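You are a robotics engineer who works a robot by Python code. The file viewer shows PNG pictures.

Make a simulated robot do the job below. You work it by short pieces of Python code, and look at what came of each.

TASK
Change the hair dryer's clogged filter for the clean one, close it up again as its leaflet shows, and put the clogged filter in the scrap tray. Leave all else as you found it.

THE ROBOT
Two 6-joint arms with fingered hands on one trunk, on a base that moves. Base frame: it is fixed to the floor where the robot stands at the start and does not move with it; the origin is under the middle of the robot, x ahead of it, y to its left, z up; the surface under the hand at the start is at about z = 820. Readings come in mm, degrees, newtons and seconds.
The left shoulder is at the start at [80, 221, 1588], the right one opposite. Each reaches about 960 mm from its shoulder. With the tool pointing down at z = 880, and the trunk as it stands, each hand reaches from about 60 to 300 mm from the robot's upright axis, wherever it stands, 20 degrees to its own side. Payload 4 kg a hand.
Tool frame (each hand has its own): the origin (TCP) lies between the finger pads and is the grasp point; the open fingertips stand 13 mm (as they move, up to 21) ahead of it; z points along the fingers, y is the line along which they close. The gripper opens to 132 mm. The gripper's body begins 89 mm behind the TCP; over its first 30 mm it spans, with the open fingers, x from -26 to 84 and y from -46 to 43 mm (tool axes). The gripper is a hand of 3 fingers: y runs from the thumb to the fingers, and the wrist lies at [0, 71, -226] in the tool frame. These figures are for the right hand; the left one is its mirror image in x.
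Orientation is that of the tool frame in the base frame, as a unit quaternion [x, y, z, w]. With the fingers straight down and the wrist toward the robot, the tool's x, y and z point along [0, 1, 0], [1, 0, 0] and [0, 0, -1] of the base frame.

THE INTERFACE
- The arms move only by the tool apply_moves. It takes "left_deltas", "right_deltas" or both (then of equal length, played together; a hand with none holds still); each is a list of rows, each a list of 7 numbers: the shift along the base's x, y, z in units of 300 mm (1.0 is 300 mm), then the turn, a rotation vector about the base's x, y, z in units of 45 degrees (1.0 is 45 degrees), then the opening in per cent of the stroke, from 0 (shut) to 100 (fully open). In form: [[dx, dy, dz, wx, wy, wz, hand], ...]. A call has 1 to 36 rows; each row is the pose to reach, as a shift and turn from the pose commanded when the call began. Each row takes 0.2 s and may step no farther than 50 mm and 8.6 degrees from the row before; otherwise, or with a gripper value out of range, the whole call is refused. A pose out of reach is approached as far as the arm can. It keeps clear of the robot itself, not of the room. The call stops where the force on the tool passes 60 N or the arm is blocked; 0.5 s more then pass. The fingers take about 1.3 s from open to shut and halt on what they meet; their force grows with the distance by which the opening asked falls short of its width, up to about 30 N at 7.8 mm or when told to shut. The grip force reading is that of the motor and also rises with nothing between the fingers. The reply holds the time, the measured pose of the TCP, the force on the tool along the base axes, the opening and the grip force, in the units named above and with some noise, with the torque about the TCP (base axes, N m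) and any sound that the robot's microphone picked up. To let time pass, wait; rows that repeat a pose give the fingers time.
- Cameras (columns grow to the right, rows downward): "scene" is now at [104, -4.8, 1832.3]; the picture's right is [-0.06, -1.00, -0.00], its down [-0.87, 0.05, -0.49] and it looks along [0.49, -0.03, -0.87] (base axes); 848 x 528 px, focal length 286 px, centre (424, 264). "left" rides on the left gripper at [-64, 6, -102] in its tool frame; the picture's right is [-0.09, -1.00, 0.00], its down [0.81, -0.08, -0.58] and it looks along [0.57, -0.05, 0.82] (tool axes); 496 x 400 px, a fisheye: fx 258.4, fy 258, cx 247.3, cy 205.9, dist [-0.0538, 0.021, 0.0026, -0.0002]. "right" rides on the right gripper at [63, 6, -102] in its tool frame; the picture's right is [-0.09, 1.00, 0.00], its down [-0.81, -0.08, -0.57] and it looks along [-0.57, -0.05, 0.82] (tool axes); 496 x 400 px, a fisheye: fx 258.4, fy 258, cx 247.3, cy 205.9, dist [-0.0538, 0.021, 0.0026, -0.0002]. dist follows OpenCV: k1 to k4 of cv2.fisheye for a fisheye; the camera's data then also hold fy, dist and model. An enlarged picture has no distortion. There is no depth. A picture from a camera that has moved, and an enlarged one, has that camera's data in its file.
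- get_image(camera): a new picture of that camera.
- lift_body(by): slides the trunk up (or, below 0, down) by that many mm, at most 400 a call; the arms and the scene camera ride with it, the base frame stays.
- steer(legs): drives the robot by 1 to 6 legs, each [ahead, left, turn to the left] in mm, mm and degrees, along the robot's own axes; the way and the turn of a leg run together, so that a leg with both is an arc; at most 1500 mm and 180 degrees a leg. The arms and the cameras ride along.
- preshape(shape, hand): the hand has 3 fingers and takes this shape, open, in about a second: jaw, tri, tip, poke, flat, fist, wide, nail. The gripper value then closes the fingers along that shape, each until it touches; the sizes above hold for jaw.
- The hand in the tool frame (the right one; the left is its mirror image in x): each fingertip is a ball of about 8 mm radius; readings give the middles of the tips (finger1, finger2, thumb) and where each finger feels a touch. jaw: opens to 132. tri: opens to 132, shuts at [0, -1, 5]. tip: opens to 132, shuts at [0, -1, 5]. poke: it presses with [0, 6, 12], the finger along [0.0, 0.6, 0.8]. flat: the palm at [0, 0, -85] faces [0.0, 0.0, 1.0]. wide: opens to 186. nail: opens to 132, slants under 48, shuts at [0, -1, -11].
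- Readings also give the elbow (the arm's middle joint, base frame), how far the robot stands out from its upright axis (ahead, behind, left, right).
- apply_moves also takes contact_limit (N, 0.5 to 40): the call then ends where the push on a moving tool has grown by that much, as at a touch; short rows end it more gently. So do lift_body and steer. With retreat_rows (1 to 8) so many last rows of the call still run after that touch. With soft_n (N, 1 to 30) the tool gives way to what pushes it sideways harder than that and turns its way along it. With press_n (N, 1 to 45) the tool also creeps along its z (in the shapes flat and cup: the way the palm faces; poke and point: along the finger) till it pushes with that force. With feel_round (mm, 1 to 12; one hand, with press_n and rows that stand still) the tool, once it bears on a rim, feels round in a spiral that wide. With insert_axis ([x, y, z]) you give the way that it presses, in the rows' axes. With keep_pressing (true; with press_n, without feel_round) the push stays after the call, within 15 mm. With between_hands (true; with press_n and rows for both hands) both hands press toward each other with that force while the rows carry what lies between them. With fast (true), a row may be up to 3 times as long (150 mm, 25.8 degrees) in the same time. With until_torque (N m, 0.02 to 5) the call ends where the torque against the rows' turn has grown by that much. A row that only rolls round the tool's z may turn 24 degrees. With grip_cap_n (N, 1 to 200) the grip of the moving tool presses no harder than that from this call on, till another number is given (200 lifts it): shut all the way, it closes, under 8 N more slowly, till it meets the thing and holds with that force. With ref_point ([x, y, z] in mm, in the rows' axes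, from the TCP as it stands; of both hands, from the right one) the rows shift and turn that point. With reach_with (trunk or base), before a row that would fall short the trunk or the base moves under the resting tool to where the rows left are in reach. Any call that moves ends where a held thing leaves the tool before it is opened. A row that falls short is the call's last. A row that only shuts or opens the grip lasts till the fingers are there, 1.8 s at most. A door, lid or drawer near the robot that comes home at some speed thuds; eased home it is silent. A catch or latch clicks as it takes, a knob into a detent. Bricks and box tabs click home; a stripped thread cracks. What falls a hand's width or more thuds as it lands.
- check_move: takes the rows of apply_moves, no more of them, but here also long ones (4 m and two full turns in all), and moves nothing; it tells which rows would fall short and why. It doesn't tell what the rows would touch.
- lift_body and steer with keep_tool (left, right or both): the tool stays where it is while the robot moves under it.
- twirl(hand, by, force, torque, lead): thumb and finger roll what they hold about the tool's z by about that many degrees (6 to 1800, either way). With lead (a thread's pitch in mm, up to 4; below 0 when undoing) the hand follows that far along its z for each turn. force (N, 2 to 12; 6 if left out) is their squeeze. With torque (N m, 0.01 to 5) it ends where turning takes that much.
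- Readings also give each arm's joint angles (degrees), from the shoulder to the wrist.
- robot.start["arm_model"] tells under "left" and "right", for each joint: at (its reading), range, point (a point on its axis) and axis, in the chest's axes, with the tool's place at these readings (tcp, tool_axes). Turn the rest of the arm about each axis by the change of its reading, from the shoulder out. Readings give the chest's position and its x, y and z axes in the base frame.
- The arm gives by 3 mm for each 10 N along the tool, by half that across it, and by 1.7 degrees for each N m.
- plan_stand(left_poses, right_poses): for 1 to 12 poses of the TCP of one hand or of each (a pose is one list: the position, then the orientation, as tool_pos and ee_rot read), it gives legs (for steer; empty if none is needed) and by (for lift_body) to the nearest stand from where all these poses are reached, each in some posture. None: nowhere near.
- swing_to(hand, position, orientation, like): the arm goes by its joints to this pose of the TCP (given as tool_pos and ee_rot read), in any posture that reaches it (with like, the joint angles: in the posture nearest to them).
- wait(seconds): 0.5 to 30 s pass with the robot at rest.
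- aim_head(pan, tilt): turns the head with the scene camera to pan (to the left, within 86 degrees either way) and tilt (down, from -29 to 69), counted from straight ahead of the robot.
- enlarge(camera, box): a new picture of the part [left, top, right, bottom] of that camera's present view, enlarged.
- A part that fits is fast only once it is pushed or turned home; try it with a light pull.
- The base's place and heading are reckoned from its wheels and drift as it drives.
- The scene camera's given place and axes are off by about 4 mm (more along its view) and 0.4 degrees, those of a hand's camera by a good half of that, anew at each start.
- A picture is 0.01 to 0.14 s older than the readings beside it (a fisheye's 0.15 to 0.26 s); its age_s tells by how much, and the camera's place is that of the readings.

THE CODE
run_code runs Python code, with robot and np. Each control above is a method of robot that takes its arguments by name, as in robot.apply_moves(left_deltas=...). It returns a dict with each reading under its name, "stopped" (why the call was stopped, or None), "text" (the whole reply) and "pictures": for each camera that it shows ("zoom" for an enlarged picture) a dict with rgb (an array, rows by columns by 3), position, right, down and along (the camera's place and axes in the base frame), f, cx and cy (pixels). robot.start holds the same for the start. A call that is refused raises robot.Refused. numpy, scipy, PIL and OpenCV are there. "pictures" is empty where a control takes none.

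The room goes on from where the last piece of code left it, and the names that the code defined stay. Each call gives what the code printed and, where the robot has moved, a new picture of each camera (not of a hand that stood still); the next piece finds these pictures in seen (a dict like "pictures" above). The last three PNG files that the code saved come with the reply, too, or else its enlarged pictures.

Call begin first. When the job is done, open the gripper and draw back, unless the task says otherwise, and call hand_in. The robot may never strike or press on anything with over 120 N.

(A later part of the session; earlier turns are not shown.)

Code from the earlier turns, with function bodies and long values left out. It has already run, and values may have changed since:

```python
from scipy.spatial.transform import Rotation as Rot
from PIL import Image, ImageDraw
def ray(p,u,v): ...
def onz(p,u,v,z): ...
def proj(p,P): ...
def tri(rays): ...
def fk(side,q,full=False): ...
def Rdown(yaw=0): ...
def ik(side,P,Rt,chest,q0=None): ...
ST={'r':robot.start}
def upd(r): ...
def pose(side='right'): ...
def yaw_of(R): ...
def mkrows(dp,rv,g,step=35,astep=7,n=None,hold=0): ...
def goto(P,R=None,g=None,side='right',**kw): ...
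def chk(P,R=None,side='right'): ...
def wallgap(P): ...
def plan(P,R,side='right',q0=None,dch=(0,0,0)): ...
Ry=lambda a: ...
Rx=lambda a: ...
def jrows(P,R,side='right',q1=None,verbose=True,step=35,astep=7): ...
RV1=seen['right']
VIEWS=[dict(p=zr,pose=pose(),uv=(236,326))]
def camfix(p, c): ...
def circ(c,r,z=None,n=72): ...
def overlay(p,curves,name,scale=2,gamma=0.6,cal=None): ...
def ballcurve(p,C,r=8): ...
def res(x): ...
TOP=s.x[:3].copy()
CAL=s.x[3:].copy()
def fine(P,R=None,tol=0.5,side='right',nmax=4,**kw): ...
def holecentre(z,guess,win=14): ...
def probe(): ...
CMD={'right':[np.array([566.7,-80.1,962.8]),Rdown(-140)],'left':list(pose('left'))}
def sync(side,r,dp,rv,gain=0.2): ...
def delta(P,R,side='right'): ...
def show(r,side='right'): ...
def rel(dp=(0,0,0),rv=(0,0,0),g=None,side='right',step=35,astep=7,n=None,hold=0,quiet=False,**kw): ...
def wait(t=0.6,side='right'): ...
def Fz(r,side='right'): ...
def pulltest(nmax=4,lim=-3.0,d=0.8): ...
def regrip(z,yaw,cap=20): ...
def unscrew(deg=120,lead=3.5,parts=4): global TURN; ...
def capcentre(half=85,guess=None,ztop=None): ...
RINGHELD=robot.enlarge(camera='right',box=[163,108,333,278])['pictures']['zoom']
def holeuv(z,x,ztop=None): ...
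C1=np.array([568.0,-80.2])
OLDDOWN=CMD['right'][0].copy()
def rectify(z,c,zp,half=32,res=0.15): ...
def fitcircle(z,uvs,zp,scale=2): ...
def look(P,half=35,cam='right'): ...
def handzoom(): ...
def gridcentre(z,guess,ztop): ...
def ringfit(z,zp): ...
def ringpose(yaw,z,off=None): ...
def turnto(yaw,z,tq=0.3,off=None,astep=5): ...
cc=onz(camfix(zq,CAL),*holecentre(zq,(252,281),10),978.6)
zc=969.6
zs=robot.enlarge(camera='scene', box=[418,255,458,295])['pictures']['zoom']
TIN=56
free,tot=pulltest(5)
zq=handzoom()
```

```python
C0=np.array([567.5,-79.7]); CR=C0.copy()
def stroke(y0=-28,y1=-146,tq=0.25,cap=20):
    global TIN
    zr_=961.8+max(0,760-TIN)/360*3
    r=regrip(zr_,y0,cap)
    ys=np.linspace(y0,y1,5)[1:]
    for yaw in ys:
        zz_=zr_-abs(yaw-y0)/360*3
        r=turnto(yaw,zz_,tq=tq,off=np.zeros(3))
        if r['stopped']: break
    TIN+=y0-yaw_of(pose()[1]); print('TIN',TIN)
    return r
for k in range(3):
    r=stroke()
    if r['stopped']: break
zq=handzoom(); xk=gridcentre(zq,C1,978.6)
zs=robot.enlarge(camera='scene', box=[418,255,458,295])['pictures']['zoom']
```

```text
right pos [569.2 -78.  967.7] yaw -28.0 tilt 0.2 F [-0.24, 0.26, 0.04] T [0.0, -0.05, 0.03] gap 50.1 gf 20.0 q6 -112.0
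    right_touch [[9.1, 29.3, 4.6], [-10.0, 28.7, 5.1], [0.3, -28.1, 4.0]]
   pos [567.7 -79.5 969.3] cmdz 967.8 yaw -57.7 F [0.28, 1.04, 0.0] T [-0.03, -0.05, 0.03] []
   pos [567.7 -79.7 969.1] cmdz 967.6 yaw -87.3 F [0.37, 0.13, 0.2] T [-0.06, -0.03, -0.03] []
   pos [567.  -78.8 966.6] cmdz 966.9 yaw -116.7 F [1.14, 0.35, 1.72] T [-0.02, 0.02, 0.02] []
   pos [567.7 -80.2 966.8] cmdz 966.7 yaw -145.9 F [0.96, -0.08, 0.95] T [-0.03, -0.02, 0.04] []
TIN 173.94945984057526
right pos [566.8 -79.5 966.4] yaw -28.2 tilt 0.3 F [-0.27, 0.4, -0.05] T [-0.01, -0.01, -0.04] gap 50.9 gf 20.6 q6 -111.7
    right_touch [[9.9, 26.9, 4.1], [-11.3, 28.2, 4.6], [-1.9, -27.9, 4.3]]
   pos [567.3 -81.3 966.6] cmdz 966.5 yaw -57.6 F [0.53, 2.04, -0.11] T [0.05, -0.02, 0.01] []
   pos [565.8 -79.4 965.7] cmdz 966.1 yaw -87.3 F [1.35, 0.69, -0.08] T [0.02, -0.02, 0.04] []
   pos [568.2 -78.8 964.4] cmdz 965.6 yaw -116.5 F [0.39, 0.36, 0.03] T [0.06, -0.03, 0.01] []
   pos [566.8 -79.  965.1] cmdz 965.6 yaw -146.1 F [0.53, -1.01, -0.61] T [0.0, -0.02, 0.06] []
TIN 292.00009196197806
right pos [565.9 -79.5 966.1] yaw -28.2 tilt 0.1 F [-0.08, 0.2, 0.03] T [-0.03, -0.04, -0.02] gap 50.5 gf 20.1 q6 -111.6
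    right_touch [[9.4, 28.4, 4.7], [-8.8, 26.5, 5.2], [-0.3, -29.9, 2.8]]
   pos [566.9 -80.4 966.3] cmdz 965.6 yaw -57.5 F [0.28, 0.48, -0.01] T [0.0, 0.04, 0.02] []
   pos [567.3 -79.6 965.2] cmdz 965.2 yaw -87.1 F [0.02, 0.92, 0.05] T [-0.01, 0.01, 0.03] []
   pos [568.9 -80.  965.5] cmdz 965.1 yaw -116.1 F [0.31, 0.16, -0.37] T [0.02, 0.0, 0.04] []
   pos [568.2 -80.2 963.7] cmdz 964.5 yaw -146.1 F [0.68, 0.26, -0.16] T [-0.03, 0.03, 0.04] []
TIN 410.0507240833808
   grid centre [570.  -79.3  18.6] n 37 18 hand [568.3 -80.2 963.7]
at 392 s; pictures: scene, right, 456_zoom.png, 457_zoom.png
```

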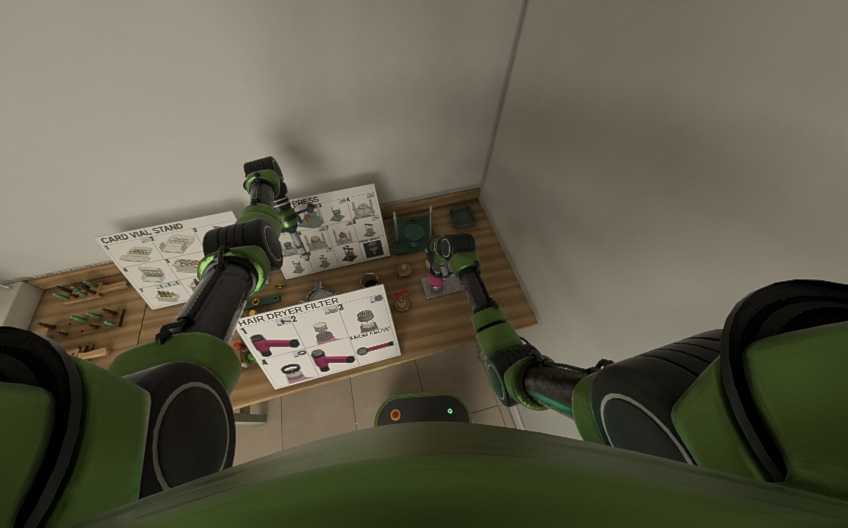

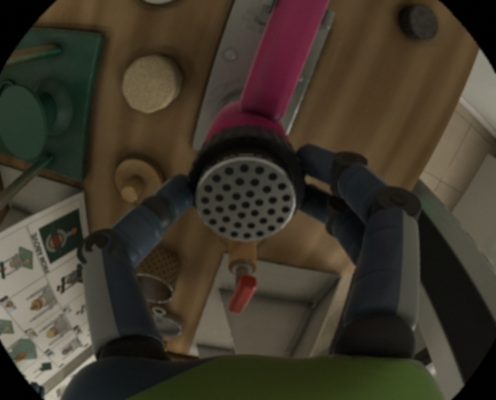

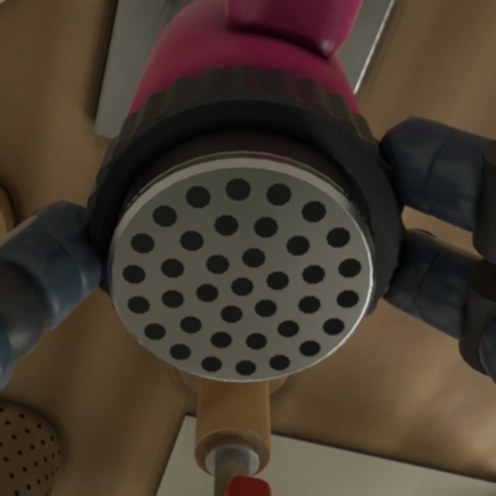

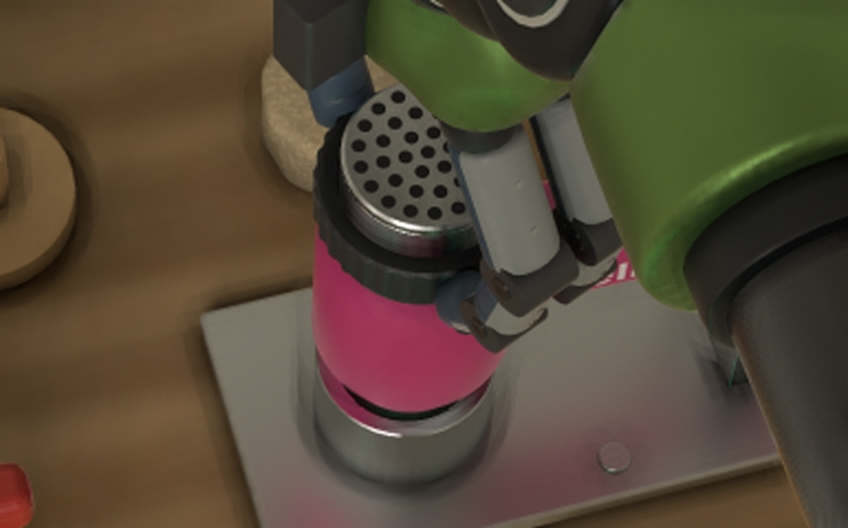

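```python
for k in range(4):
    r=stroke(tq=0.22)
    if r['stopped']: break
zq=handzoom(); show(ST['r']); xk=gridcentre(zq,C1,978.6)
zs=robot.enlarge(camera='scene', box=[418,255,458,295])['pictures']['zoom']
```

```text
right pos [566.1 -78.9 963.5] yaw -28.0 tilt 0.2 F [0.09, -0.17, -0.11] T [-0.06, -0.07, 0.06] gap 50.5 gf 20.5 q6 -111.4
    right_touch [[10.9, 28.2, 4.7], [-10.0, 27.8, 4.9], [0.6, -28.2, 3.6]]
   pos [566.  -78.9 963.4] cmdz 964.3 yaw -57.6 F [-0.18, 0.19, 0.15] T [-0.04, -0.02, 0.0] []
   pos [566.4 -79.1 963.6] cmdz 964.1 yaw -87.1 F [0.2, 0.43, 0.07] T [0.01, 0.01, 0.02] []
   pos [565.9 -78.9 963.8] cmdz 963.9 yaw -116.5 F [0.45, -0.04, -0.48] T [0.0, 0.01, 0.01] []
   pos [566.3 -80.8 965.2] cmdz 964.0 yaw -145.9 F [0.01, 0.58, -0.14] T [0.04, 0.01, -0.01] []
TIN 528.0001839239561
right pos [568.  -80.5 964.3] yaw -28.2 tilt 0.2 F [0.04, -0.22, 0.2] T [-0.02, 0.0, -0.02] gap 49.8 gf 20.6 q6 -111.4
    right_touch [[10.0, 26.6, 4.9], [-10.5, 28.0, 4.8], [-0.2, -29.1, 3.7]]
   pos [568.2 -80.7 963.9] cmdz 963.6 yaw -57.4 F [-0.02, 0.44, 0.09] T [0.0, 0.0, 0.03] []
   pos [567.4 -80.9 964.3] cmdz 963.2 yaw -86.9 F [0.72, -0.96, -0.2] T [-0.08, 0.03, 0.05] []
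   pos [566.9 -80.9 964. ] cmdz 963.2 yaw -116.3 F [0.13, -1.02, -0.06] T [0.03, 0.01, 0.01] []
   pos [568.8 -78.8 962.5] cmdz 962.7 yaw -146.1 F [-0.14, -1.26, 0.3] T [-0.06, 0.09, 0.0] []
TIN 646.0508160453589
right pos [568.3 -78.6 962.5] yaw -28.0 tilt 0.2 F [-0.18, 0.24, 0.11] T [-0.04, -0.03, 0.04] gap 51.0 gf 19.9 q6 -111.0
    right_touch [[10.6, 29.1, 5.1], [-10.0, 27.8, 5.1], [0.6, -27.7, 4.1]]
   pos [569.8 -78.6 962.5] cmdz 962.5 yaw -57.5 F [-0.35, 1.53, 0.16] T [-0.08, -0.06, 0.03] []
   pos [567.4 -79.9 961.6] cmdz 962.1 yaw -86.9 F [0.1, 0.36, 0.17] T [-0.06, 0.03, 0.02] []
   pos [567.9 -80.2 961.8] cmdz 962.0 yaw -116.3 F [0.15, 1.89, 0.02] T [-0.03, 0.08, 0.23] []
   pos [567.2 -80.  961.4] cmdz 961.4 yaw -130.0 F [0.3, 1.0, 0.0] T [-0.03, 0.01, -0.05] ['stopped in row 5 (right hand): the torque grew by the amount asked; the commanded pose is now the measured one']
TIN 748.0366040050988
right pos [567.6 -80.  961.3] yaw -130.1 tilt 0.3 F [-0.48, 1.23, 0.21] T [-0.03, 0.05, 0.0] gap 50.5 gf 19.4 q6 -60.1
    right_touch [[9.5, 27.4, 4.5], [-9.8, 28.1, 5.5], [1.3, -27.6, 4.0]]
   grid centre [568.  -79.8  18.5] n 37 18 hand [567.6 -80.  961.3]
at 439 s; pictures: scene, right, 481_zoom.png, 482_zoom.png
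```

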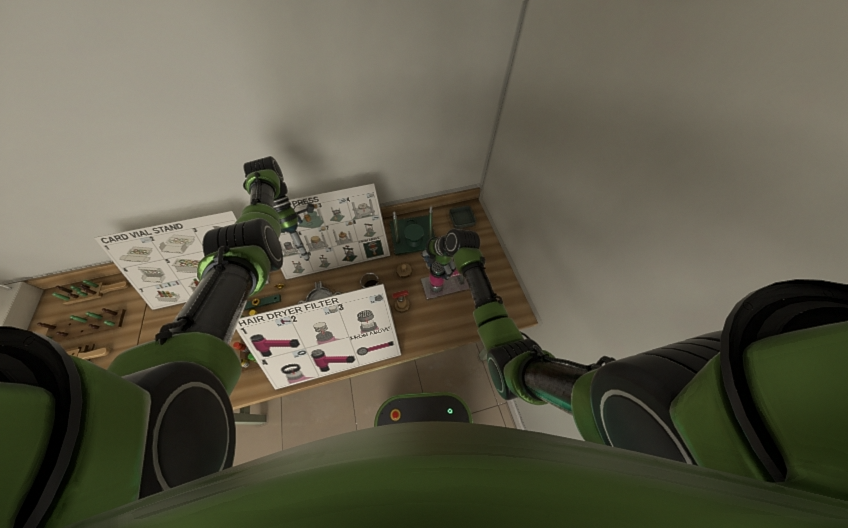

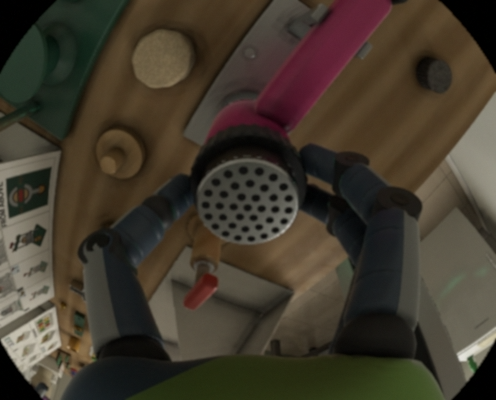

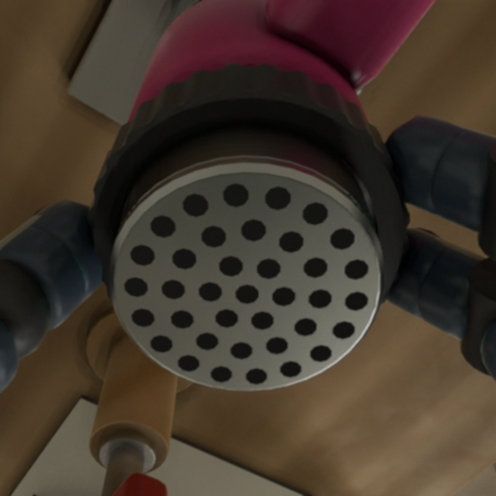

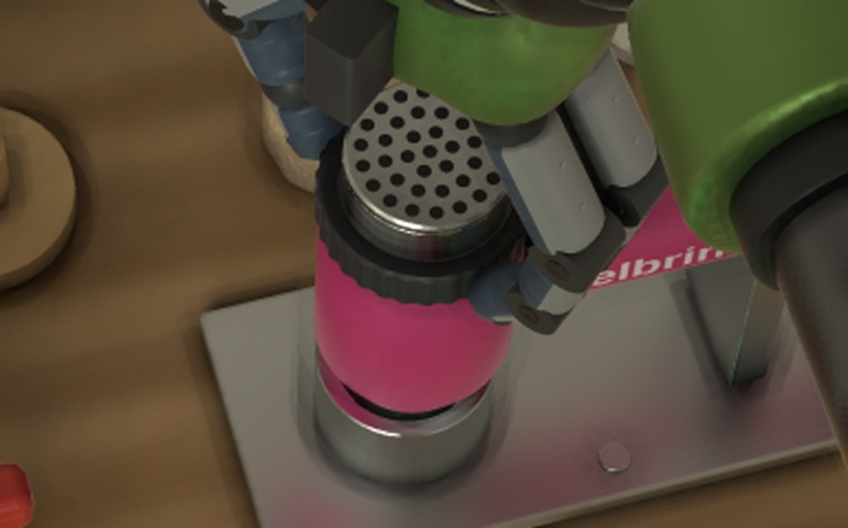

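```python
r=regrip(961.3,-75,cap=25)
za=handzoom(); zsa=robot.enlarge(camera='scene', box=[418,255,458,295])['pictures']['zoom']
for i in range(10):
    r=rel(rv=[0,0,-2],n=1,hold=3,quiet=True)
    Ts=[r['right_torque'][2]]
    r=upd(robot.wait(seconds=0.5)); Ts.append(r['right_torque'][2])
    print(i,'yaw %.1f'%yaw_of(pose()[1]),'Tz',Ts,'F',r['right_mean force'],r['right_touch'],[l for l in r['text'].split('\n') if not l.startswith(('left_','right_','time_s','trunk','robot x','stands','chest','head','right joints allow','left joints allow'))])
    if np.mean(Ts)>0.38: break
zb=handzoom(); zsb=robot.enlarge(camera='scene', box=[418,255,458,295])['pictures']['zoom']
Image.fromarray(np.hstack([(255*(a['rgb']/255.)**.45).astype(np.uint8) for a in (za,zb)])).save('o1.png')
Image.fromarray(np.hstack([(255*(a['rgb'][:,250:848]/255.)**.6).astype(np.uint8) for a in (zsa,zsb)])).save('o2.png')
```

```text
right pos [568.  -79.3 961.6] yaw -74.8 tilt 0.4 F [-0.12, 0.42, -0.01] T [-0.07, -0.07, 0.05] gap 50.7 gf 25.3 q6 -91.4
    right_touch [[9.1, 27.3, 4.8], [-9.6, 27.6, 4.8], [-0.5, -28.4, 3.3]]
0 yaw -76.4 Tz [0.26, 0.28] F [1.87, 0.78, -0.7] [[8.8, 28.5, 5.1], [-10.5, 29.0, 3.9], [0.3, -27.7, 3.6]] []
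1 yaw -78.0 Tz [0.58, 0.56] F [3.19, 0.54, -0.86] [[8.9, 28.6, 5.0], [-10.4, 28.7, 4.9], [1.4, -26.8, 3.2]] []
at 450 s; pictures: scene, right, o1.png, o2.png
```

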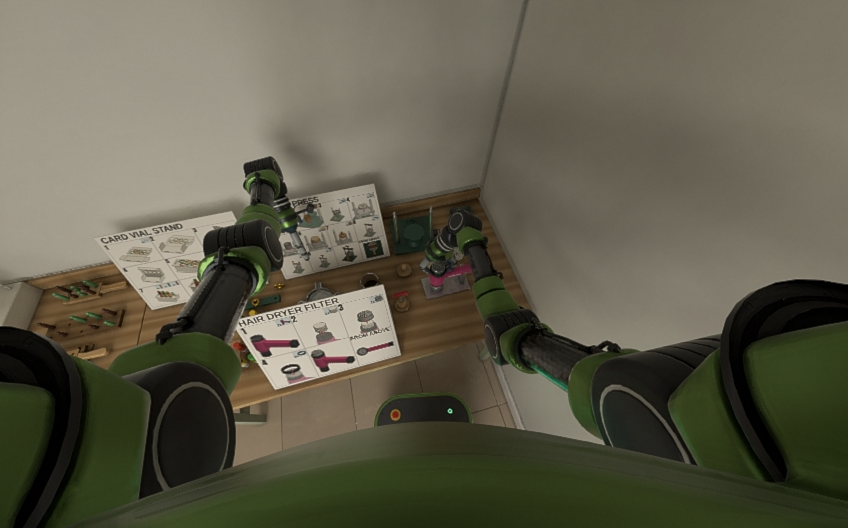

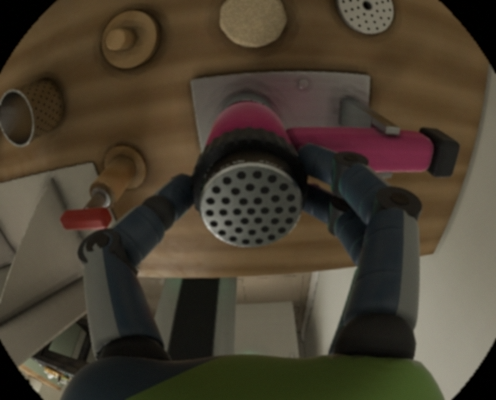

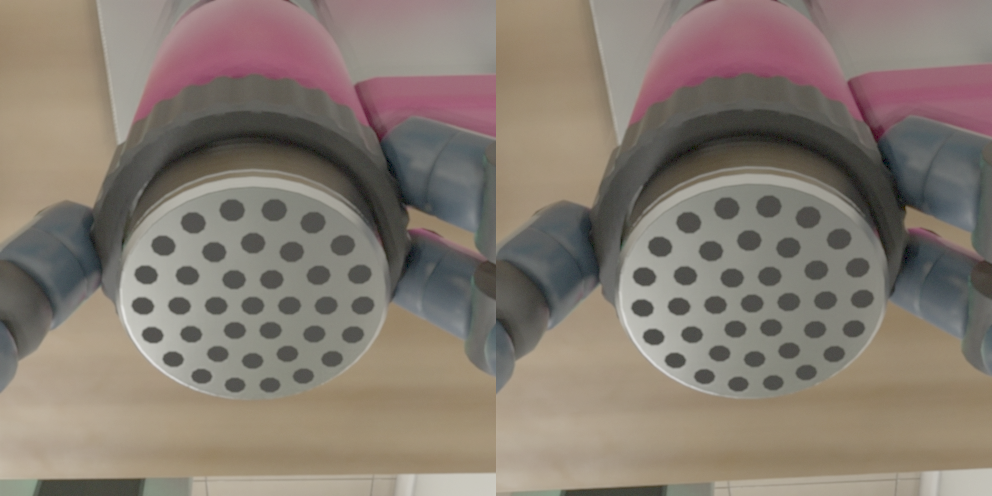

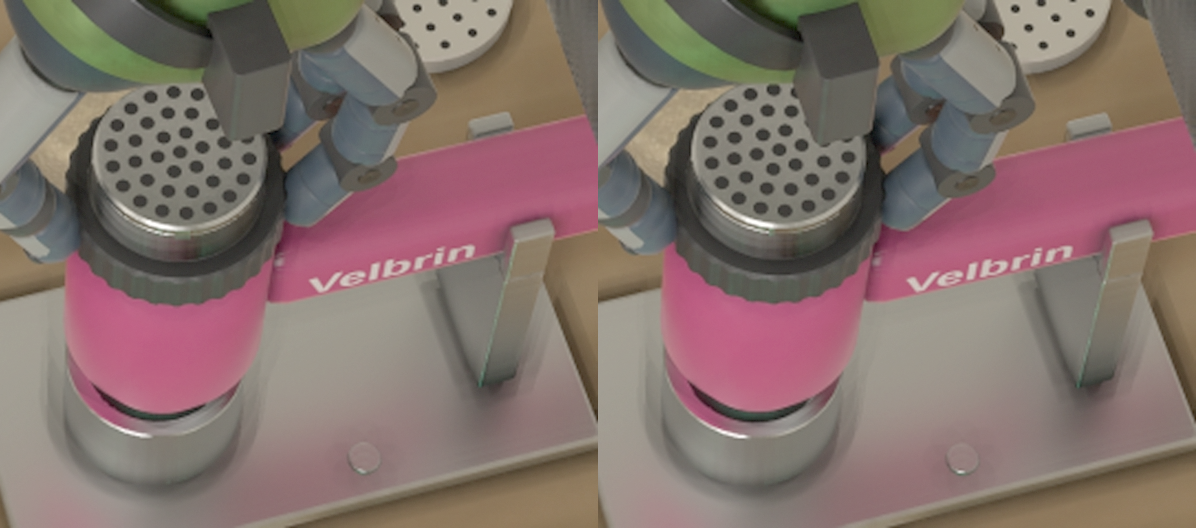

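```python
rel(g=58,hold=2)
goto([C0[0],C0[1],1018],Rdown(-90),step=10)
goto([639.8,-84.8,1018.1],Rdown(-90),hold=1)
zf=look(TOP-[0,0,20],65)
zs=robot.enlarge(camera='scene', box=[418,255,458,295])['pictures']['zoom']
Image.fromarray(np.hstack([(255*(a['rgb']/255.)**.55).astype(np.uint8) for a in (VIEWS[2]['p'],zf)])).save('o1.png')
Image.fromarray(zs['rgb']).save('o2.png')
zt=robot.enlarge(camera='scene', box=[380,180,500,270])['pictures']['zoom']; Image.fromarray(zt['rgb']).save('o3.png')
```

```text
right pos [568.3 -79.6 962. ] yaw -78.9 tilt 0.2 F [0.63, 0.11, -0.91] T [0.03, 0.04, 0.0] gap 76.0 gf 0.1 q6 -89.1
right pos [ 565.6  -79.6 1018.3] yaw -90.3 tilt 0.2 F [-0.5, 0.2, 0.3] T [0.01, -0.01, 0.03] gap 76.0 gf 0.1 q6 -90.1
right pos [ 640.6  -83.9 1017.3] yaw -90.2 tilt 0.2 F [-0.6, 0.7, -0.2] T [0.0, 0.0, 0.0] gap 76.0 gf 0.1 q6 -85.7
at 456 s; pictures: scene, right, o1.png, o2.png, o3.png
```

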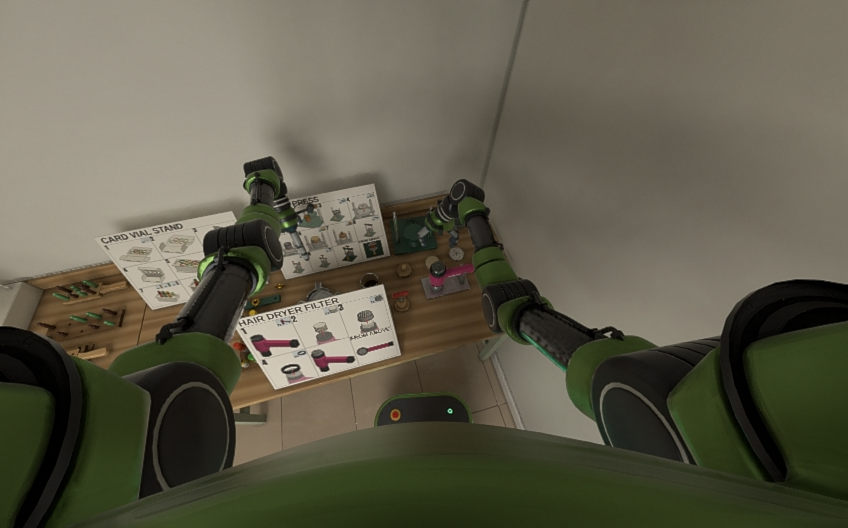

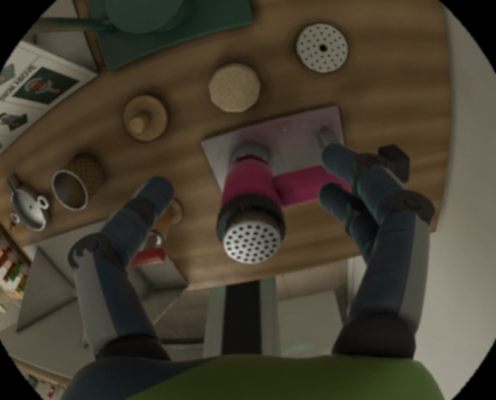

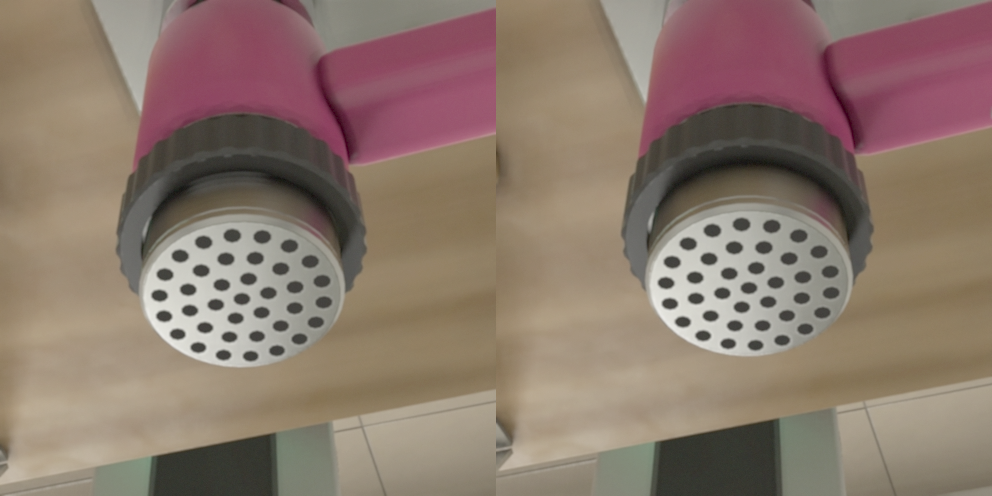

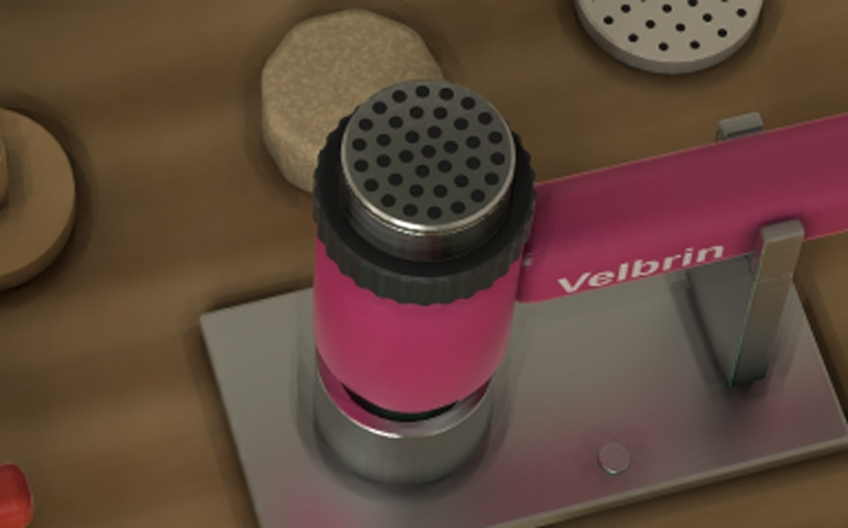

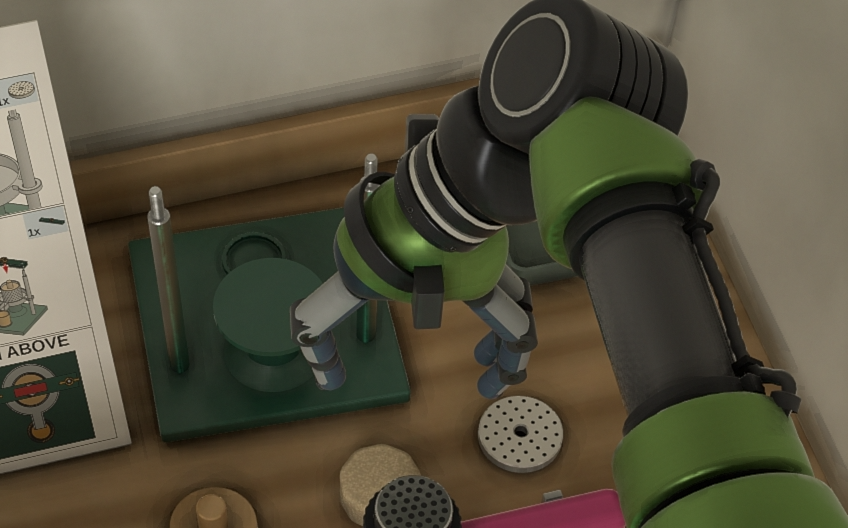

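```python
goto([OLDDOWN[0],OLDDOWN[1],1015],Rdown(-90),g=44)
goto([OLDDOWN[0],OLDDOWN[1],900],Rdown(-110),step=25)
upd(robot.wait(seconds=0.5))
ZT=robot.enlarge(camera='scene', box=[385,185,495,265])['pictures']['zoom']
ZL=robot.enlarge(camera='scene', box=[0,240,200,400])['pictures']['zoom']
ZB=robot.enlarge(camera='scene', box=[300,330,560,450])['pictures']['zoom']
for yaw in (-90,-120,-150):
    q=Rot.from_matrix(Rdown(yaw)).as_quat()
    print(yaw,robot.plan_stand(right_poses=[[908,-222,848,*map(float,q)],[908,-222,960,*map(float,q)]])['text'])
```

```text
right pos [ 475.8 -271.  1014.4] yaw -90.2 tilt 0.4 F [-0.3, -1.0, 0.1] T [-0.01, -0.01, 0.0] gap 57.6 gf 0.0 q6 -108.7
right pos [ 477.4 -271.   900.1] yaw -110.3 tilt 0.0 F [-0.9, 0.2, -0.7] T [0.02, -0.01, -0.01] gap 57.6 gf 0.1 q6 -81.8
-90 legs: [[300.0, -75.0, 0.0], [0.0, 0.0, 15.0]]
by: -200.0
-120 legs: [[225.0, -75.0, 0.0]]
by: -400.0
-150 legs: [[300.0, 0.0, 0.0]]
by: -200.0
at 460 s; pictures: scene, right, 510_zoom.png, 511_zoom.png, 512_zoom.png
```

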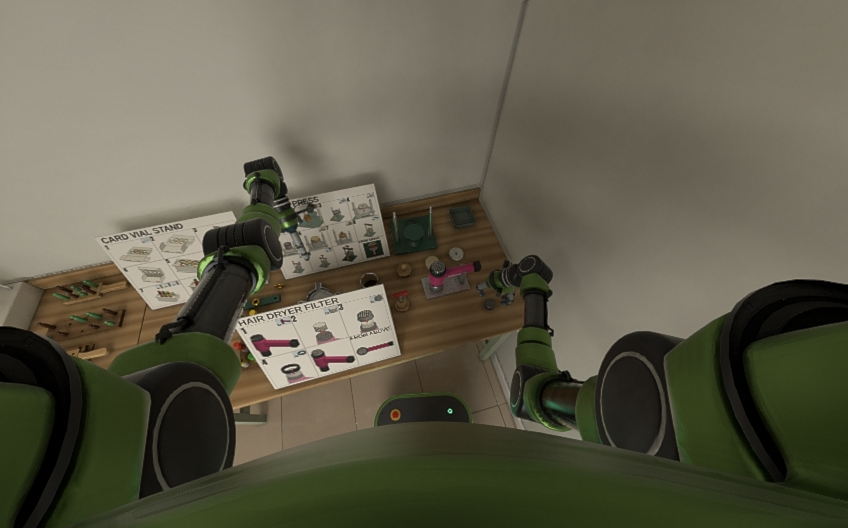

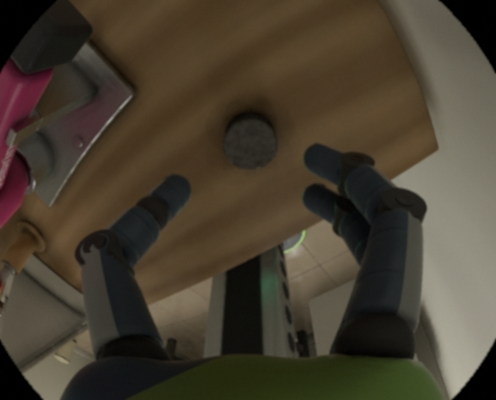

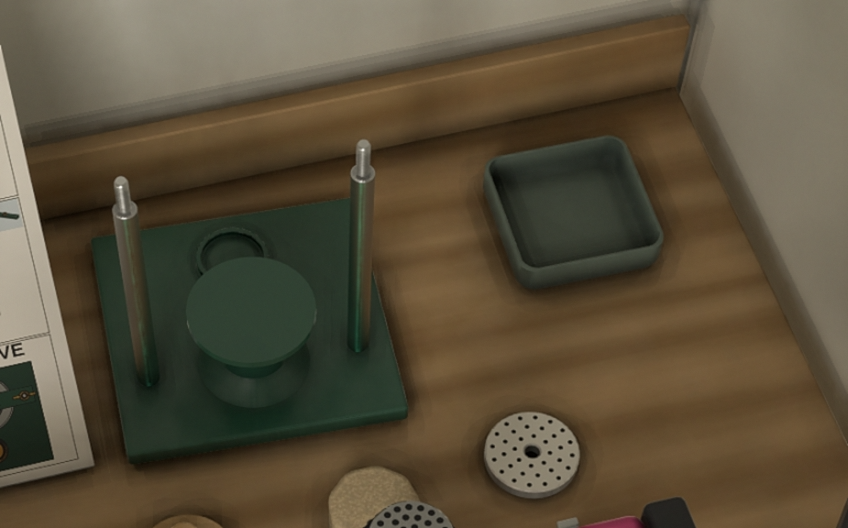

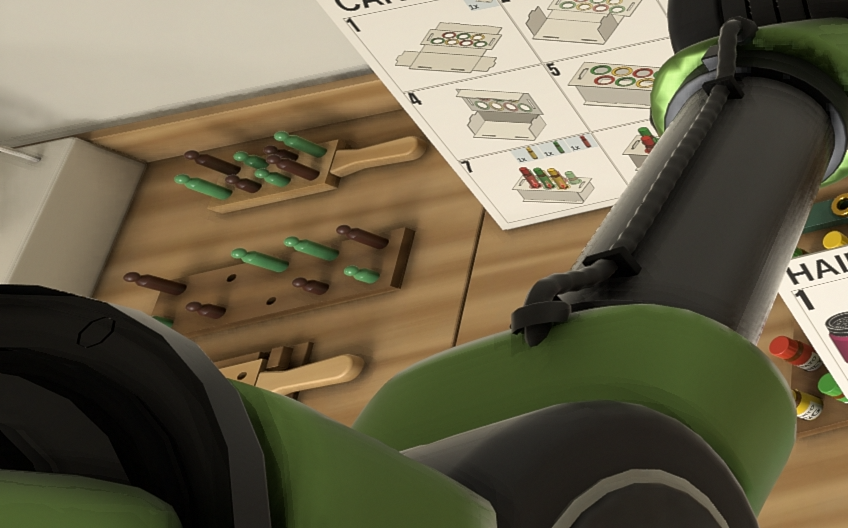

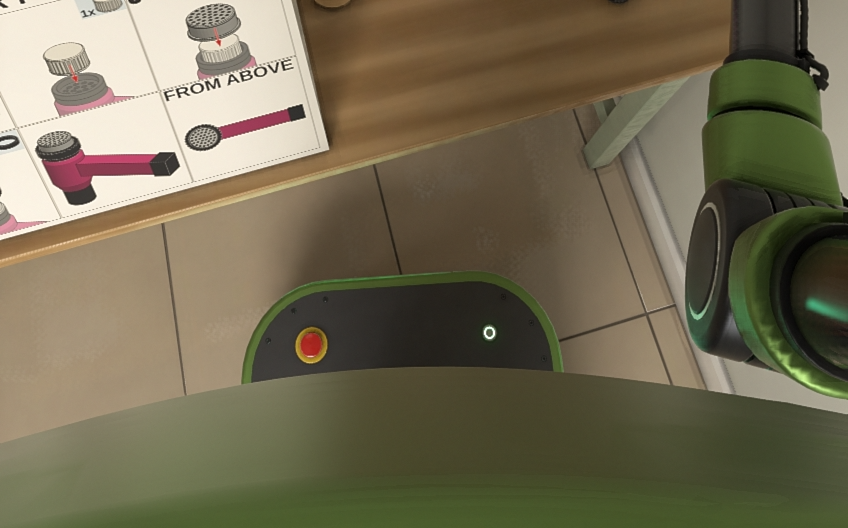

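```python
print('tray rim',[onz(ZT,*uv,843) for uv in [(485,160),(622,135),(662,242),(520,272)]])
print('tray foot',[onz(ZT,*uv,820.5) for uv in [(527,289),(655,266)]])
for foot,top in (((358,349),(363,143)),((150,385),(121,180))):
    f=onz(ZT,*foot,835); o,d=ray(ZT,*top); t=(f[0]-o[0])/d[0]; print('rod',f,o+t*d)
print('back corner',onz(ZT,680,92,820.5),onz(ZT,45,218,820.5))
print('bench edge',[onz(ZB,*uv,820.5) for uv in [(0,260),(370,160),(690,70)]])
print('base front',[onz(ZB,*uv,250) for uv in [(330,280),(470,272),(243,380),(563,365)]],'leg',onz(ZB,592,168,0))
# column front edges from two hand views
cur=seen['right']
def az(p,u,v):
    o,d=ray(p,u,v); return o[:2],d[:2]/np.linalg.norm(d[:2])
def cross2(a,b):
    t=np.linalg.solve(np.stack([a[1],-b[1]],1),b[0]-a[0]); return a[0]+t[0]*a[1]
print('col left',cross2(az(RV1,180,290),az(cur,209,330)),'col right',cross2(az(RV1,251,290),az(cur,281,330)))
ch0=np.array(ST['r']['chest position'])
for d in (0,80,120,160,200):
  for dz in (0,-100,-200,-300,-400):
    ok=[]
    for tilt in (0,10,20):
      for yaw in (-120,-150):
        R=Ry(-tilt)@Rdown(yaw); good=True
        for z_ in (846,930):
            q,e=ik('right',np.array([900,-220,z_]),R,ch0+[d,0,dz],[0,45,0,40,20,-60,130]); good&=(e<0.5 and q[3]>8)
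        if good: ok.append((tilt,yaw))
    if ok: print(d,dz,ok)
```

```text
tray rim [array([ 935.8, -166.4,  843. ]), array([ 952.2, -262. ,  843. ]), array([ 859.6, -275.6,  843. ]), array([ 840.6, -179.5,  843. ])]
tray foot [array([ 843.2, -186.6,  820.5]), array([ 857.1, -274.1,  820.5])]
rod [791.7 -70.3 835. ] [ 791.7  -69.3 1033. ]
rod [771.8  63.3 835. ] [ 771.8   63.6 1034.9]
back corner [1008.4 -314.4  820.5] [921.7 133.3 820.5]
bench edge [array([231.1, 393.8, 820.5]), array([306. ,  20.2, 820.5]), array([ 381.2, -336.1,  820.5])]
base front [array([244.5, 102.8, 250. ]), array([ 243. , -114.8,  250. ]), array([117.2, 233.9, 250. ]), array([ 108.5, -241.2,  250. ])] leg [ 431.6 -380.5    0. ]
col left [-70.6 121.5] col right [  -5.3 -129.4]
0 -400 [(20, -150)]
80 -200 [(20, -120), (20, -150)]
80 -300 [(0, -150), (10, -120), (10, -150), (20, -120), (20, -150)]
80 -400 [(0, -120), (0, -150), (10, -120), (10, -150), (20, -120), (20, -150)]
120 -200 [(0, -150), (10, -120), (10, -150), (20, -120), (20, -150)]
120 -300 [(0, -120), (0, -150), (10, -120), (10, -150), (20, -120), (20, -150)]
120 -400 [(0, -120), (0, -150), (10, -120), (10, -150), (20, -120), (20, -150)]
160 -100 [(10, -150), (20, -120), (20, -150)]
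160 -200 [(0, -120), (0, -150), (10, -120), (10, -150), (20, -120), (20, -150)]
160 -300 [(0, -120), (0, -150), (10, -120), (10, -150), (20, -120), (20, -150)]
160 -400 [(0, -120), (0, -150), (10, -120), (10, -150), (20, -120), (20, -150)]
200 -100 [(0, -150), (10, -120), (10, -150), (20, -120), (20, -150)]
200 -200 [(0, -120), (0, -150), (10, -120), (10, -150), (20, -120), (20, -150)]
200 -300 [(0, -120), (0, -150), (10, -120), (10, -150), (20, -120), (20, -150)]
200 -400 [(0, -120), (0, -150), (10, -120), (10, -150), (20, -120), (20, -150)]
at 460 s; pictures: none, as the robot has not moved
```

```python
def backgap(P):
    P=np.atleast_2d(P); return ((1008-0.2*(P[:,1]+314))-P[:,0])/np.hypot(1,.2)
ch=np.array(ST['r']['chest position']); ql0=np.array(ST['r']['left_joint angles'],float)
way=[ql0,np.array([15,45,0,65,3.6,-112,5.4]),np.array([15,5,0,125,3.6,-110,5.4])]
for a,b in zip(way[:-1],way[1:]):
    for s in np.linspace(0,1,5):
        q=a+(b-a)*s; p,Rt,pts=fk('left',q,True); p=p+ch; pts=pts+ch
        tips=np.array([p+Rt@np.array(t) for t in ([0,82,13],[0,-84,13])])
        print(q[[1,3]],'tcp',p,'tips',tips[0],tips[1],'elbow',pts[3],'wrist',pts[5],'back',backgap(np.vstack([tips,pts[5]])).min().round())
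zcol=robot.enlarge(camera='right',box=[180,220,330,370])['pictures']['zoom']
Image.fromarray((255*(zcol['rgb']/255.)**.6).astype(np.uint8)).save('o1.png')
Image.fromarray((255*(RINGHELD['rgb']/255.)**.6).astype(np.uint8)).save('o2.png')
```

```text
[53.3 25.6] tcp [ 654.4  367.6 1064.5] tips [ 732.   395.6 1055.7] [ 576.1  339.1 1047.2] elbow [ 391.6  304.7 1395.3] wrist [ 709.3  389.  1293.3] back 131.0
[51.2 35.5] tcp [ 692.2  377.9 1092. ] tips [ 770.1  406.2 1095.9] [ 617.5  350.3 1062.3] elbow [ 384.7  302.9 1383.7] wrist [ 712.7  390.3 1327.1] back 92.0
[49.1 45.3] tcp [ 724.   386.8 1126.3] tips [ 800.4  414.8 1142.8] [ 654.7  360.4 1084.9] elbow [ 377.3  301.1 1372.3] wrist [ 709.6  389.8 1362.2] back 61.0
[47.1 55.1] tcp [ 749.1  393.8 1166.7] tips [ 822.1  421.1 1195.3] [ 686.7  369.2 1114.4] elbow [ 369.5  299.1 1361.3] wrist [ 700.1  387.6 1397.8] back 38.0
[45. 65.] tcp [ 766.6  398.9 1212. ] tips [ 834.5  424.9 1252.1] [ 712.7  376.4 1150.2] elbow [ 361.4  297.1 1350.5] wrist [ 684.1  383.7 1433. ] back 25.0
[45. 65.] tcp [ 766.6  398.9 1212. ] tips [ 834.5  424.9 1252.1] [ 712.7  376.4 1150.2] elbow [ 361.4  297.1 1350.5] wrist [ 684.1  383.7 1433. ] back 25.0
[35. 80.] tcp [ 734.4  390.3 1202.6] tips [ 798.3  415.3 1249.4] [ 686.5  369.4 1135.6] elbow [ 317.3  285.2 1303.2] wrist [ 631.8  369.6 1414.5] back 63.0
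[25. 95.] tcp [ 691.7  378.8 1202.9] tips [ 750.8  402.6 1256.1] [ 650.2  359.6 1131.3] elbow [ 266.   271.4 1264.6] wrist [ 569.9  353.  1403.9] back 112.0
[ 15. 110.] tcp [ 639.8  365.  1213.9] tips [ 693.8  387.4 1272.8] [ 605.2  347.5 1138.2] elbow [ 209.   256.1 1235.8] wrist [ 500.   334.3 1402. ] back 171.0
[  5. 125.] tcp [ 580.5  349.1 1236. ] tips [ 628.7  370.1 1300.2] [ 553.1  333.5 1157. ] elbow [ 148.   239.7 1217.7] wrist [ 423.9  313.9 1409.5] back 238.0
at 460 s; pictures: o1.png, o2.png
```

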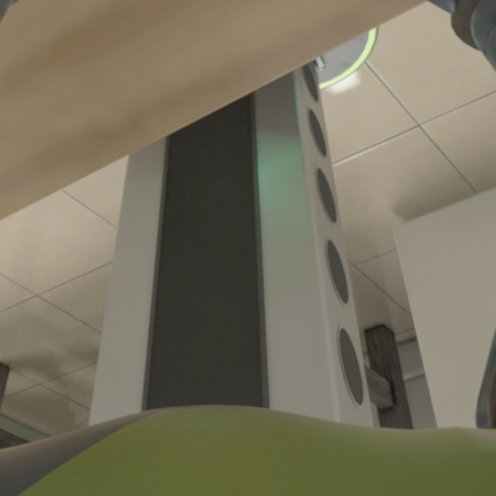

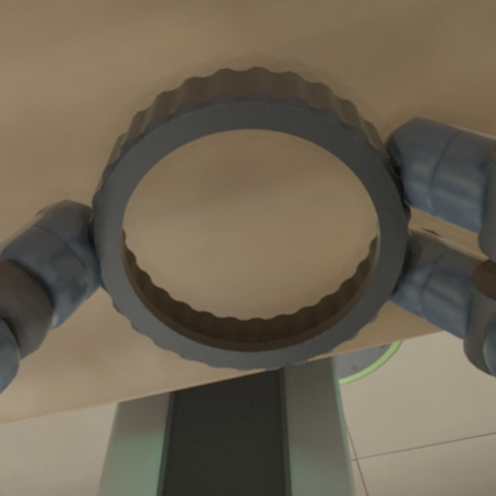

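```python
print('strip L',cross2(az(zcol,155,270),az(RINGHELD,165,450)),'strip R',cross2(az(zcol,261,270),az(RINGHELD,288,450)))
way=[ql0,np.array([20,38,0,66,3.6,-112,5.4]),np.array([48,18,0,122,3.6,-110,5.4])]
for a,b in zip(way[:-1],way[1:]):
    for s in np.linspace(0,1,5):
        q=a+(b-a)*s; p,Rt,pts=fk('left',q,True); p=p+ch; pts=pts+ch
        tips=np.array([p+Rt@np.array(t) for t in ([0,82,13],[0,-84,13])])
        print(q[[0,1,3]],'tips',tips[0],tips[1],'elbow',pts[3],'wrist',pts[5],'back',backgap(np.vstack([tips,pts[5]])).min().round())
```

```text
strip L [-60.3  65.4] strip R [-63.2 -57.9]
[14.9 53.3 25.6] tips [ 732.   395.6 1055.7] [ 576.1  339.1 1047.2] elbow [ 391.6  304.7 1395.3] wrist [ 709.3  389.  1293.3] back 131.0
[16.2 49.5 35.7] tips [ 752.4  417.3 1075.9] [ 600.3  357.8 1046.6] elbow [ 376.7  307.8 1374.1] wrist [ 701.2  401.8 1308.7] back 107.0
[17.4 45.6 45.8] tips [ 766.2  438.1 1101.6] [ 620.3  376.6 1051.9] elbow [ 360.5  309.9 1353.8] wrist [ 687.7  412.7 1325.7] back 90.0
[18.7 41.8 55.9] tips [ 773.   457.4 1132.3] [ 635.7  394.9 1063. ] elbow [ 343.   310.9 1334.6] wrist [ 668.8  421.3 1344.2] back 79.0
[20. 38. 66.] tips [ 772.5  474.7 1167.4] [ 646.1  412.4 1079.7] elbow [ 324.6  310.7 1316.5] wrist [ 644.9  427.4 1363.6] back 76.0
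[20. 38. 66.] tips [ 772.5  474.7 1167.4] [ 646.1  412.4 1079.7] elbow [ 324.6  310.7 1316.5] wrist [ 644.9  427.4 1363.6] back 76.0
[27. 33. 80.] tips [ 731.4  554.8 1223.4] [ 628.2  484.8 1113.8] elbow [ 289.9  328.7 1294.7] wrist [ 583.3  478.4 1394.4] back 101.0
[34. 28. 94.] tips [ 669.1  620.6 1283.8] [ 591.7  549.5 1155.3] elbow [ 253.4  338.7 1275.1] wrist [ 510.   512.2 1425. ] back 149.0
[ 41.  23. 108.] tips [ 589.8  667.  1346.7] [ 538.8  601.6 1202.9] elbow [ 216.7  340.5 1257.9] wrist [ 429.6  526.3 1454.3] back 218.0
[ 48.  18. 122.] tips [ 498.8  689.8 1410.3] [ 472.9  637.  1255. ] elbow [ 181.5  334.4 1243.2] wrist [ 347.2  519.5 1481.3] back 302.0
at 460 s; pictures: none, as the robot has not moved
```

```python
def jmove(side,q1,**kw):
    ch=np.array(ST['r']['chest position']); p,Rt=fk(side,q1)
    rows=jrows(p+ch,Rt,side,q1=q1,verbose=False)
    t=robot.check_move(**{side+'_deltas':rows})['text']
    if 'short' in t: print(t); return None
    r=upd(robot.apply_moves(**{side+'_deltas':rows},**kw)); CMD[side]=list(pose(side)); show(r,side); print(r[side+'_joint angles']); return r
for w in way[1:]:
    r=jmove('left',w)
    if r is None or r['stopped']: break
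goto([OLDDOWN[0],OLDDOWN[1],865],Rdown(-90),g=44,step=15,hold=1)
goto([OLDDOWN[0],OLDDOWN[1],842],Rdown(-90),step=6,hold=1,contact_limit=4)
zq=handzoom()
```

```text
left pos [ 702.5  442.  1137. ] yaw 25.2 tilt 32.2 F [1.1, 0.1, 0.4] T [0.02, 0.02, 0.04] gap 132.1 gf 0.0 q6 -113.2
[20.0, 37.2, 0.0, 68.4, 3.4, -113.2, 5.2]
left pos [ 476.   655.  1338.6] yaw 53.3 tilt 69.9 F [-0.2, -0.6, 0.6] T [-0.01, 0.04, 0.0] gap 132.1 gf 0.1 q6 -110.4
[48.7, 18.0, 0.0, 122.7, 4.3, -110.4, 5.0]
right pos [ 475.5 -272.5  867.7] yaw -90.1 tilt 0.3 F [-0.3, 0.1, -0.1] T [0.01, 0.01, 0.0] gap 57.6 gf 0.2 q6 -88.4
right pos [ 476.  -272.3  841.9] yaw -90.1 tilt 0.3 F [0.4, -0.2, -0.2] T [0.01, -0.02, 0.0] gap 57.6 gf 0.0 q6 -84.4
at 468 s; pictures: scene, right, left, 525_zoom.png
```

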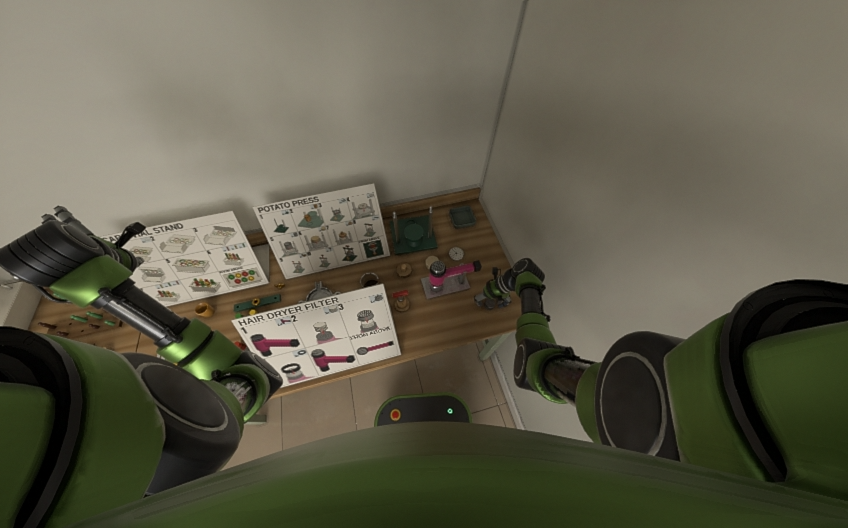

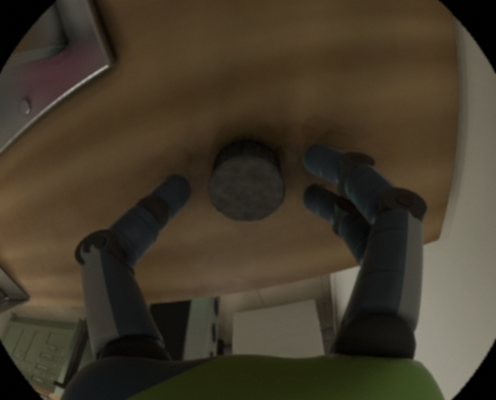

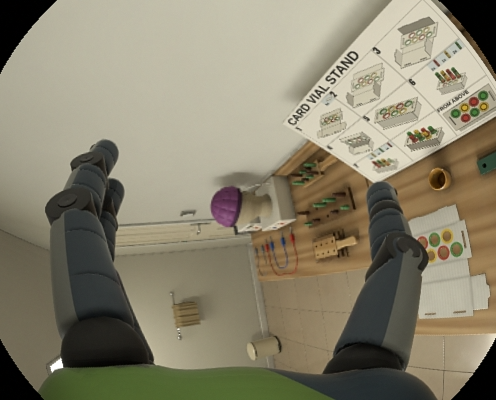

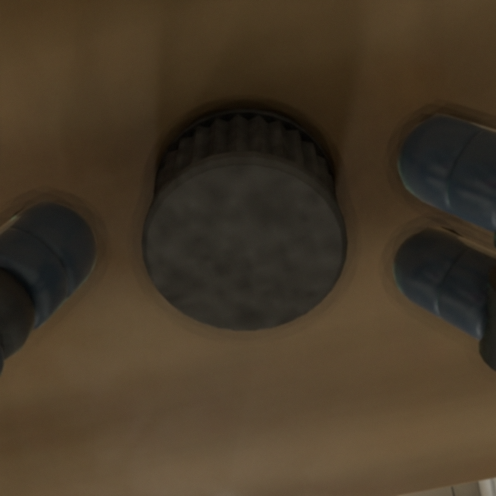

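```python
r=rel(g=0,hold=4,grip_cap_n=10)
rel([0,0,30],step=8)
goto([476,-250,1000],Rdown(-110),step=25)
r=chk([480,-205,1110],Rdown(-140))
if 'short' not in r['text']: goto([480,-205,1110],Rdown(-140),step=25)
print(ST['r']['stands out'],ST['r']['right_elbow'])
for d,dz in ((200,-130),(220,-130),(200,-160)):
    q=[0,45,0,40,20,-60,130]
    for P in ([680,-205,1110+dz],[893,-221,960],[893,-221,845]):
        q=plan(P,Rdown(-145),q0=q,dch=[d,0,dz])
```

```text
right pos [ 475.9 -272.2  841.7] yaw -90.1 tilt 0.3 F [-0.07, 0.05, 0.02] T [-0.01, 0.01, 0.01] gap 31.0 gf 10.3 q6 -84.3
    right_touch [[9.0, 17.1, 5.5], [-8.6, 17.8, 4.3], [0.0, -16.7, 3.5]]
right pos [ 473.9 -272.2  872.1] yaw -90.1 tilt 0.3 F [-0.8, 0.5, -0.1] T [0.0, 0.0, -0.02] gap 31.0 gf 9.7 q6 -89.3
    right_touch [[8.8, 17.1, 4.4], [-9.1, 18.3, 5.6], [-0.2, -17.8, 4.0]]
right pos [ 477.  -250.2 1000.8] yaw -109.9 tilt 0.0 F [0.5, -0.5, -0.3] T [0.0, 0.03, 0.02] gap 31.0 gf 9.8 q6 -93.3
    right_touch [[8.7, 18.5, 5.1], [-8.6, 18.4, 4.6], [0.1, -17.1, 3.7]]
every row is in reach
right fingertips at the last pose, as now bent (base frame): [[471.0, -229.0, 1105.0], [456.0, -211.0, 1105.0], [499.0, -190.0, 1106.0]]
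right pos [ 480.2 -203.7 1109.6] yaw -140.1 tilt 0.1 F [0.1, -1.1, -0.1] T [0.0, 0.01, 0.02] gap 30.9 gf 10.2 q6 -86.9
    right_touch [[9.4, 18.2, 5.0], [-8.7, 18.1, 4.8], [-0.1, -16.8, 4.4]]
[540.0, 290.0, 703.0, 304.0] [104.5, -224.5, 1213.6]
q [  4.5  -2.2   0.  119.4  24.2 -85.  145.5] err 0.0 wall [273.4 240.6 181.5 199. ] wrist [ 622.3 -245.6 1205.7]
q [  4.4  29.2   0.   72.8  25.5 -71.2 139. ] err 0.0 wall [218.6 185.8 121.  138.6] wrist [ 835.3 -261.6 1185.7]
q [  4.4  30.9   0.   50.7  30.7 -53.1 128.2] err 0.0 wall [216.  186.7 121.  138.6] wrist [ 835.3 -261.6 1070.7]
q [  4.8  -5.2   0.  122.5  24.4 -85.2 145.3] err 0.0 wall [274.8 241.5 181.5 199. ] wrist [ 622.3 -245.6 1205.7]
q [  4.6  25.9   0.   78.2  25.3 -73.1 139.8] err 0.0 wall [219.1 185.9 121.  138.6] wrist [ 835.3 -261.6 1185.7]
q [  4.6  26.5   0.   57.9  29.7 -55.7 129.8] err 0.0 wall [218.  187.7 121.  138.6] wrist [ 835.3 -261.6 1070.7]
q [  4.5  -2.2   0.  119.4  24.2 -85.  145.5] err 0.0 wall [273.4 240.6 181.5 199. ] wrist [ 622.3 -245.6 1175.7]
q [  4.4  30.    0.   76.7  25.  -75.3 141.1] err 0.0 wall [217.5 184.5 121.  138.6] wrist [ 835.3 -261.6 1185.7]
q [  4.4  29.6   0.   58.1  28.7 -58.4 131.8] err 0.0 wall [218.1 187.3 121.  138.6] wrist [ 835.3 -261.6 1070.7]
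at 475 s; pictures: scene, right
```

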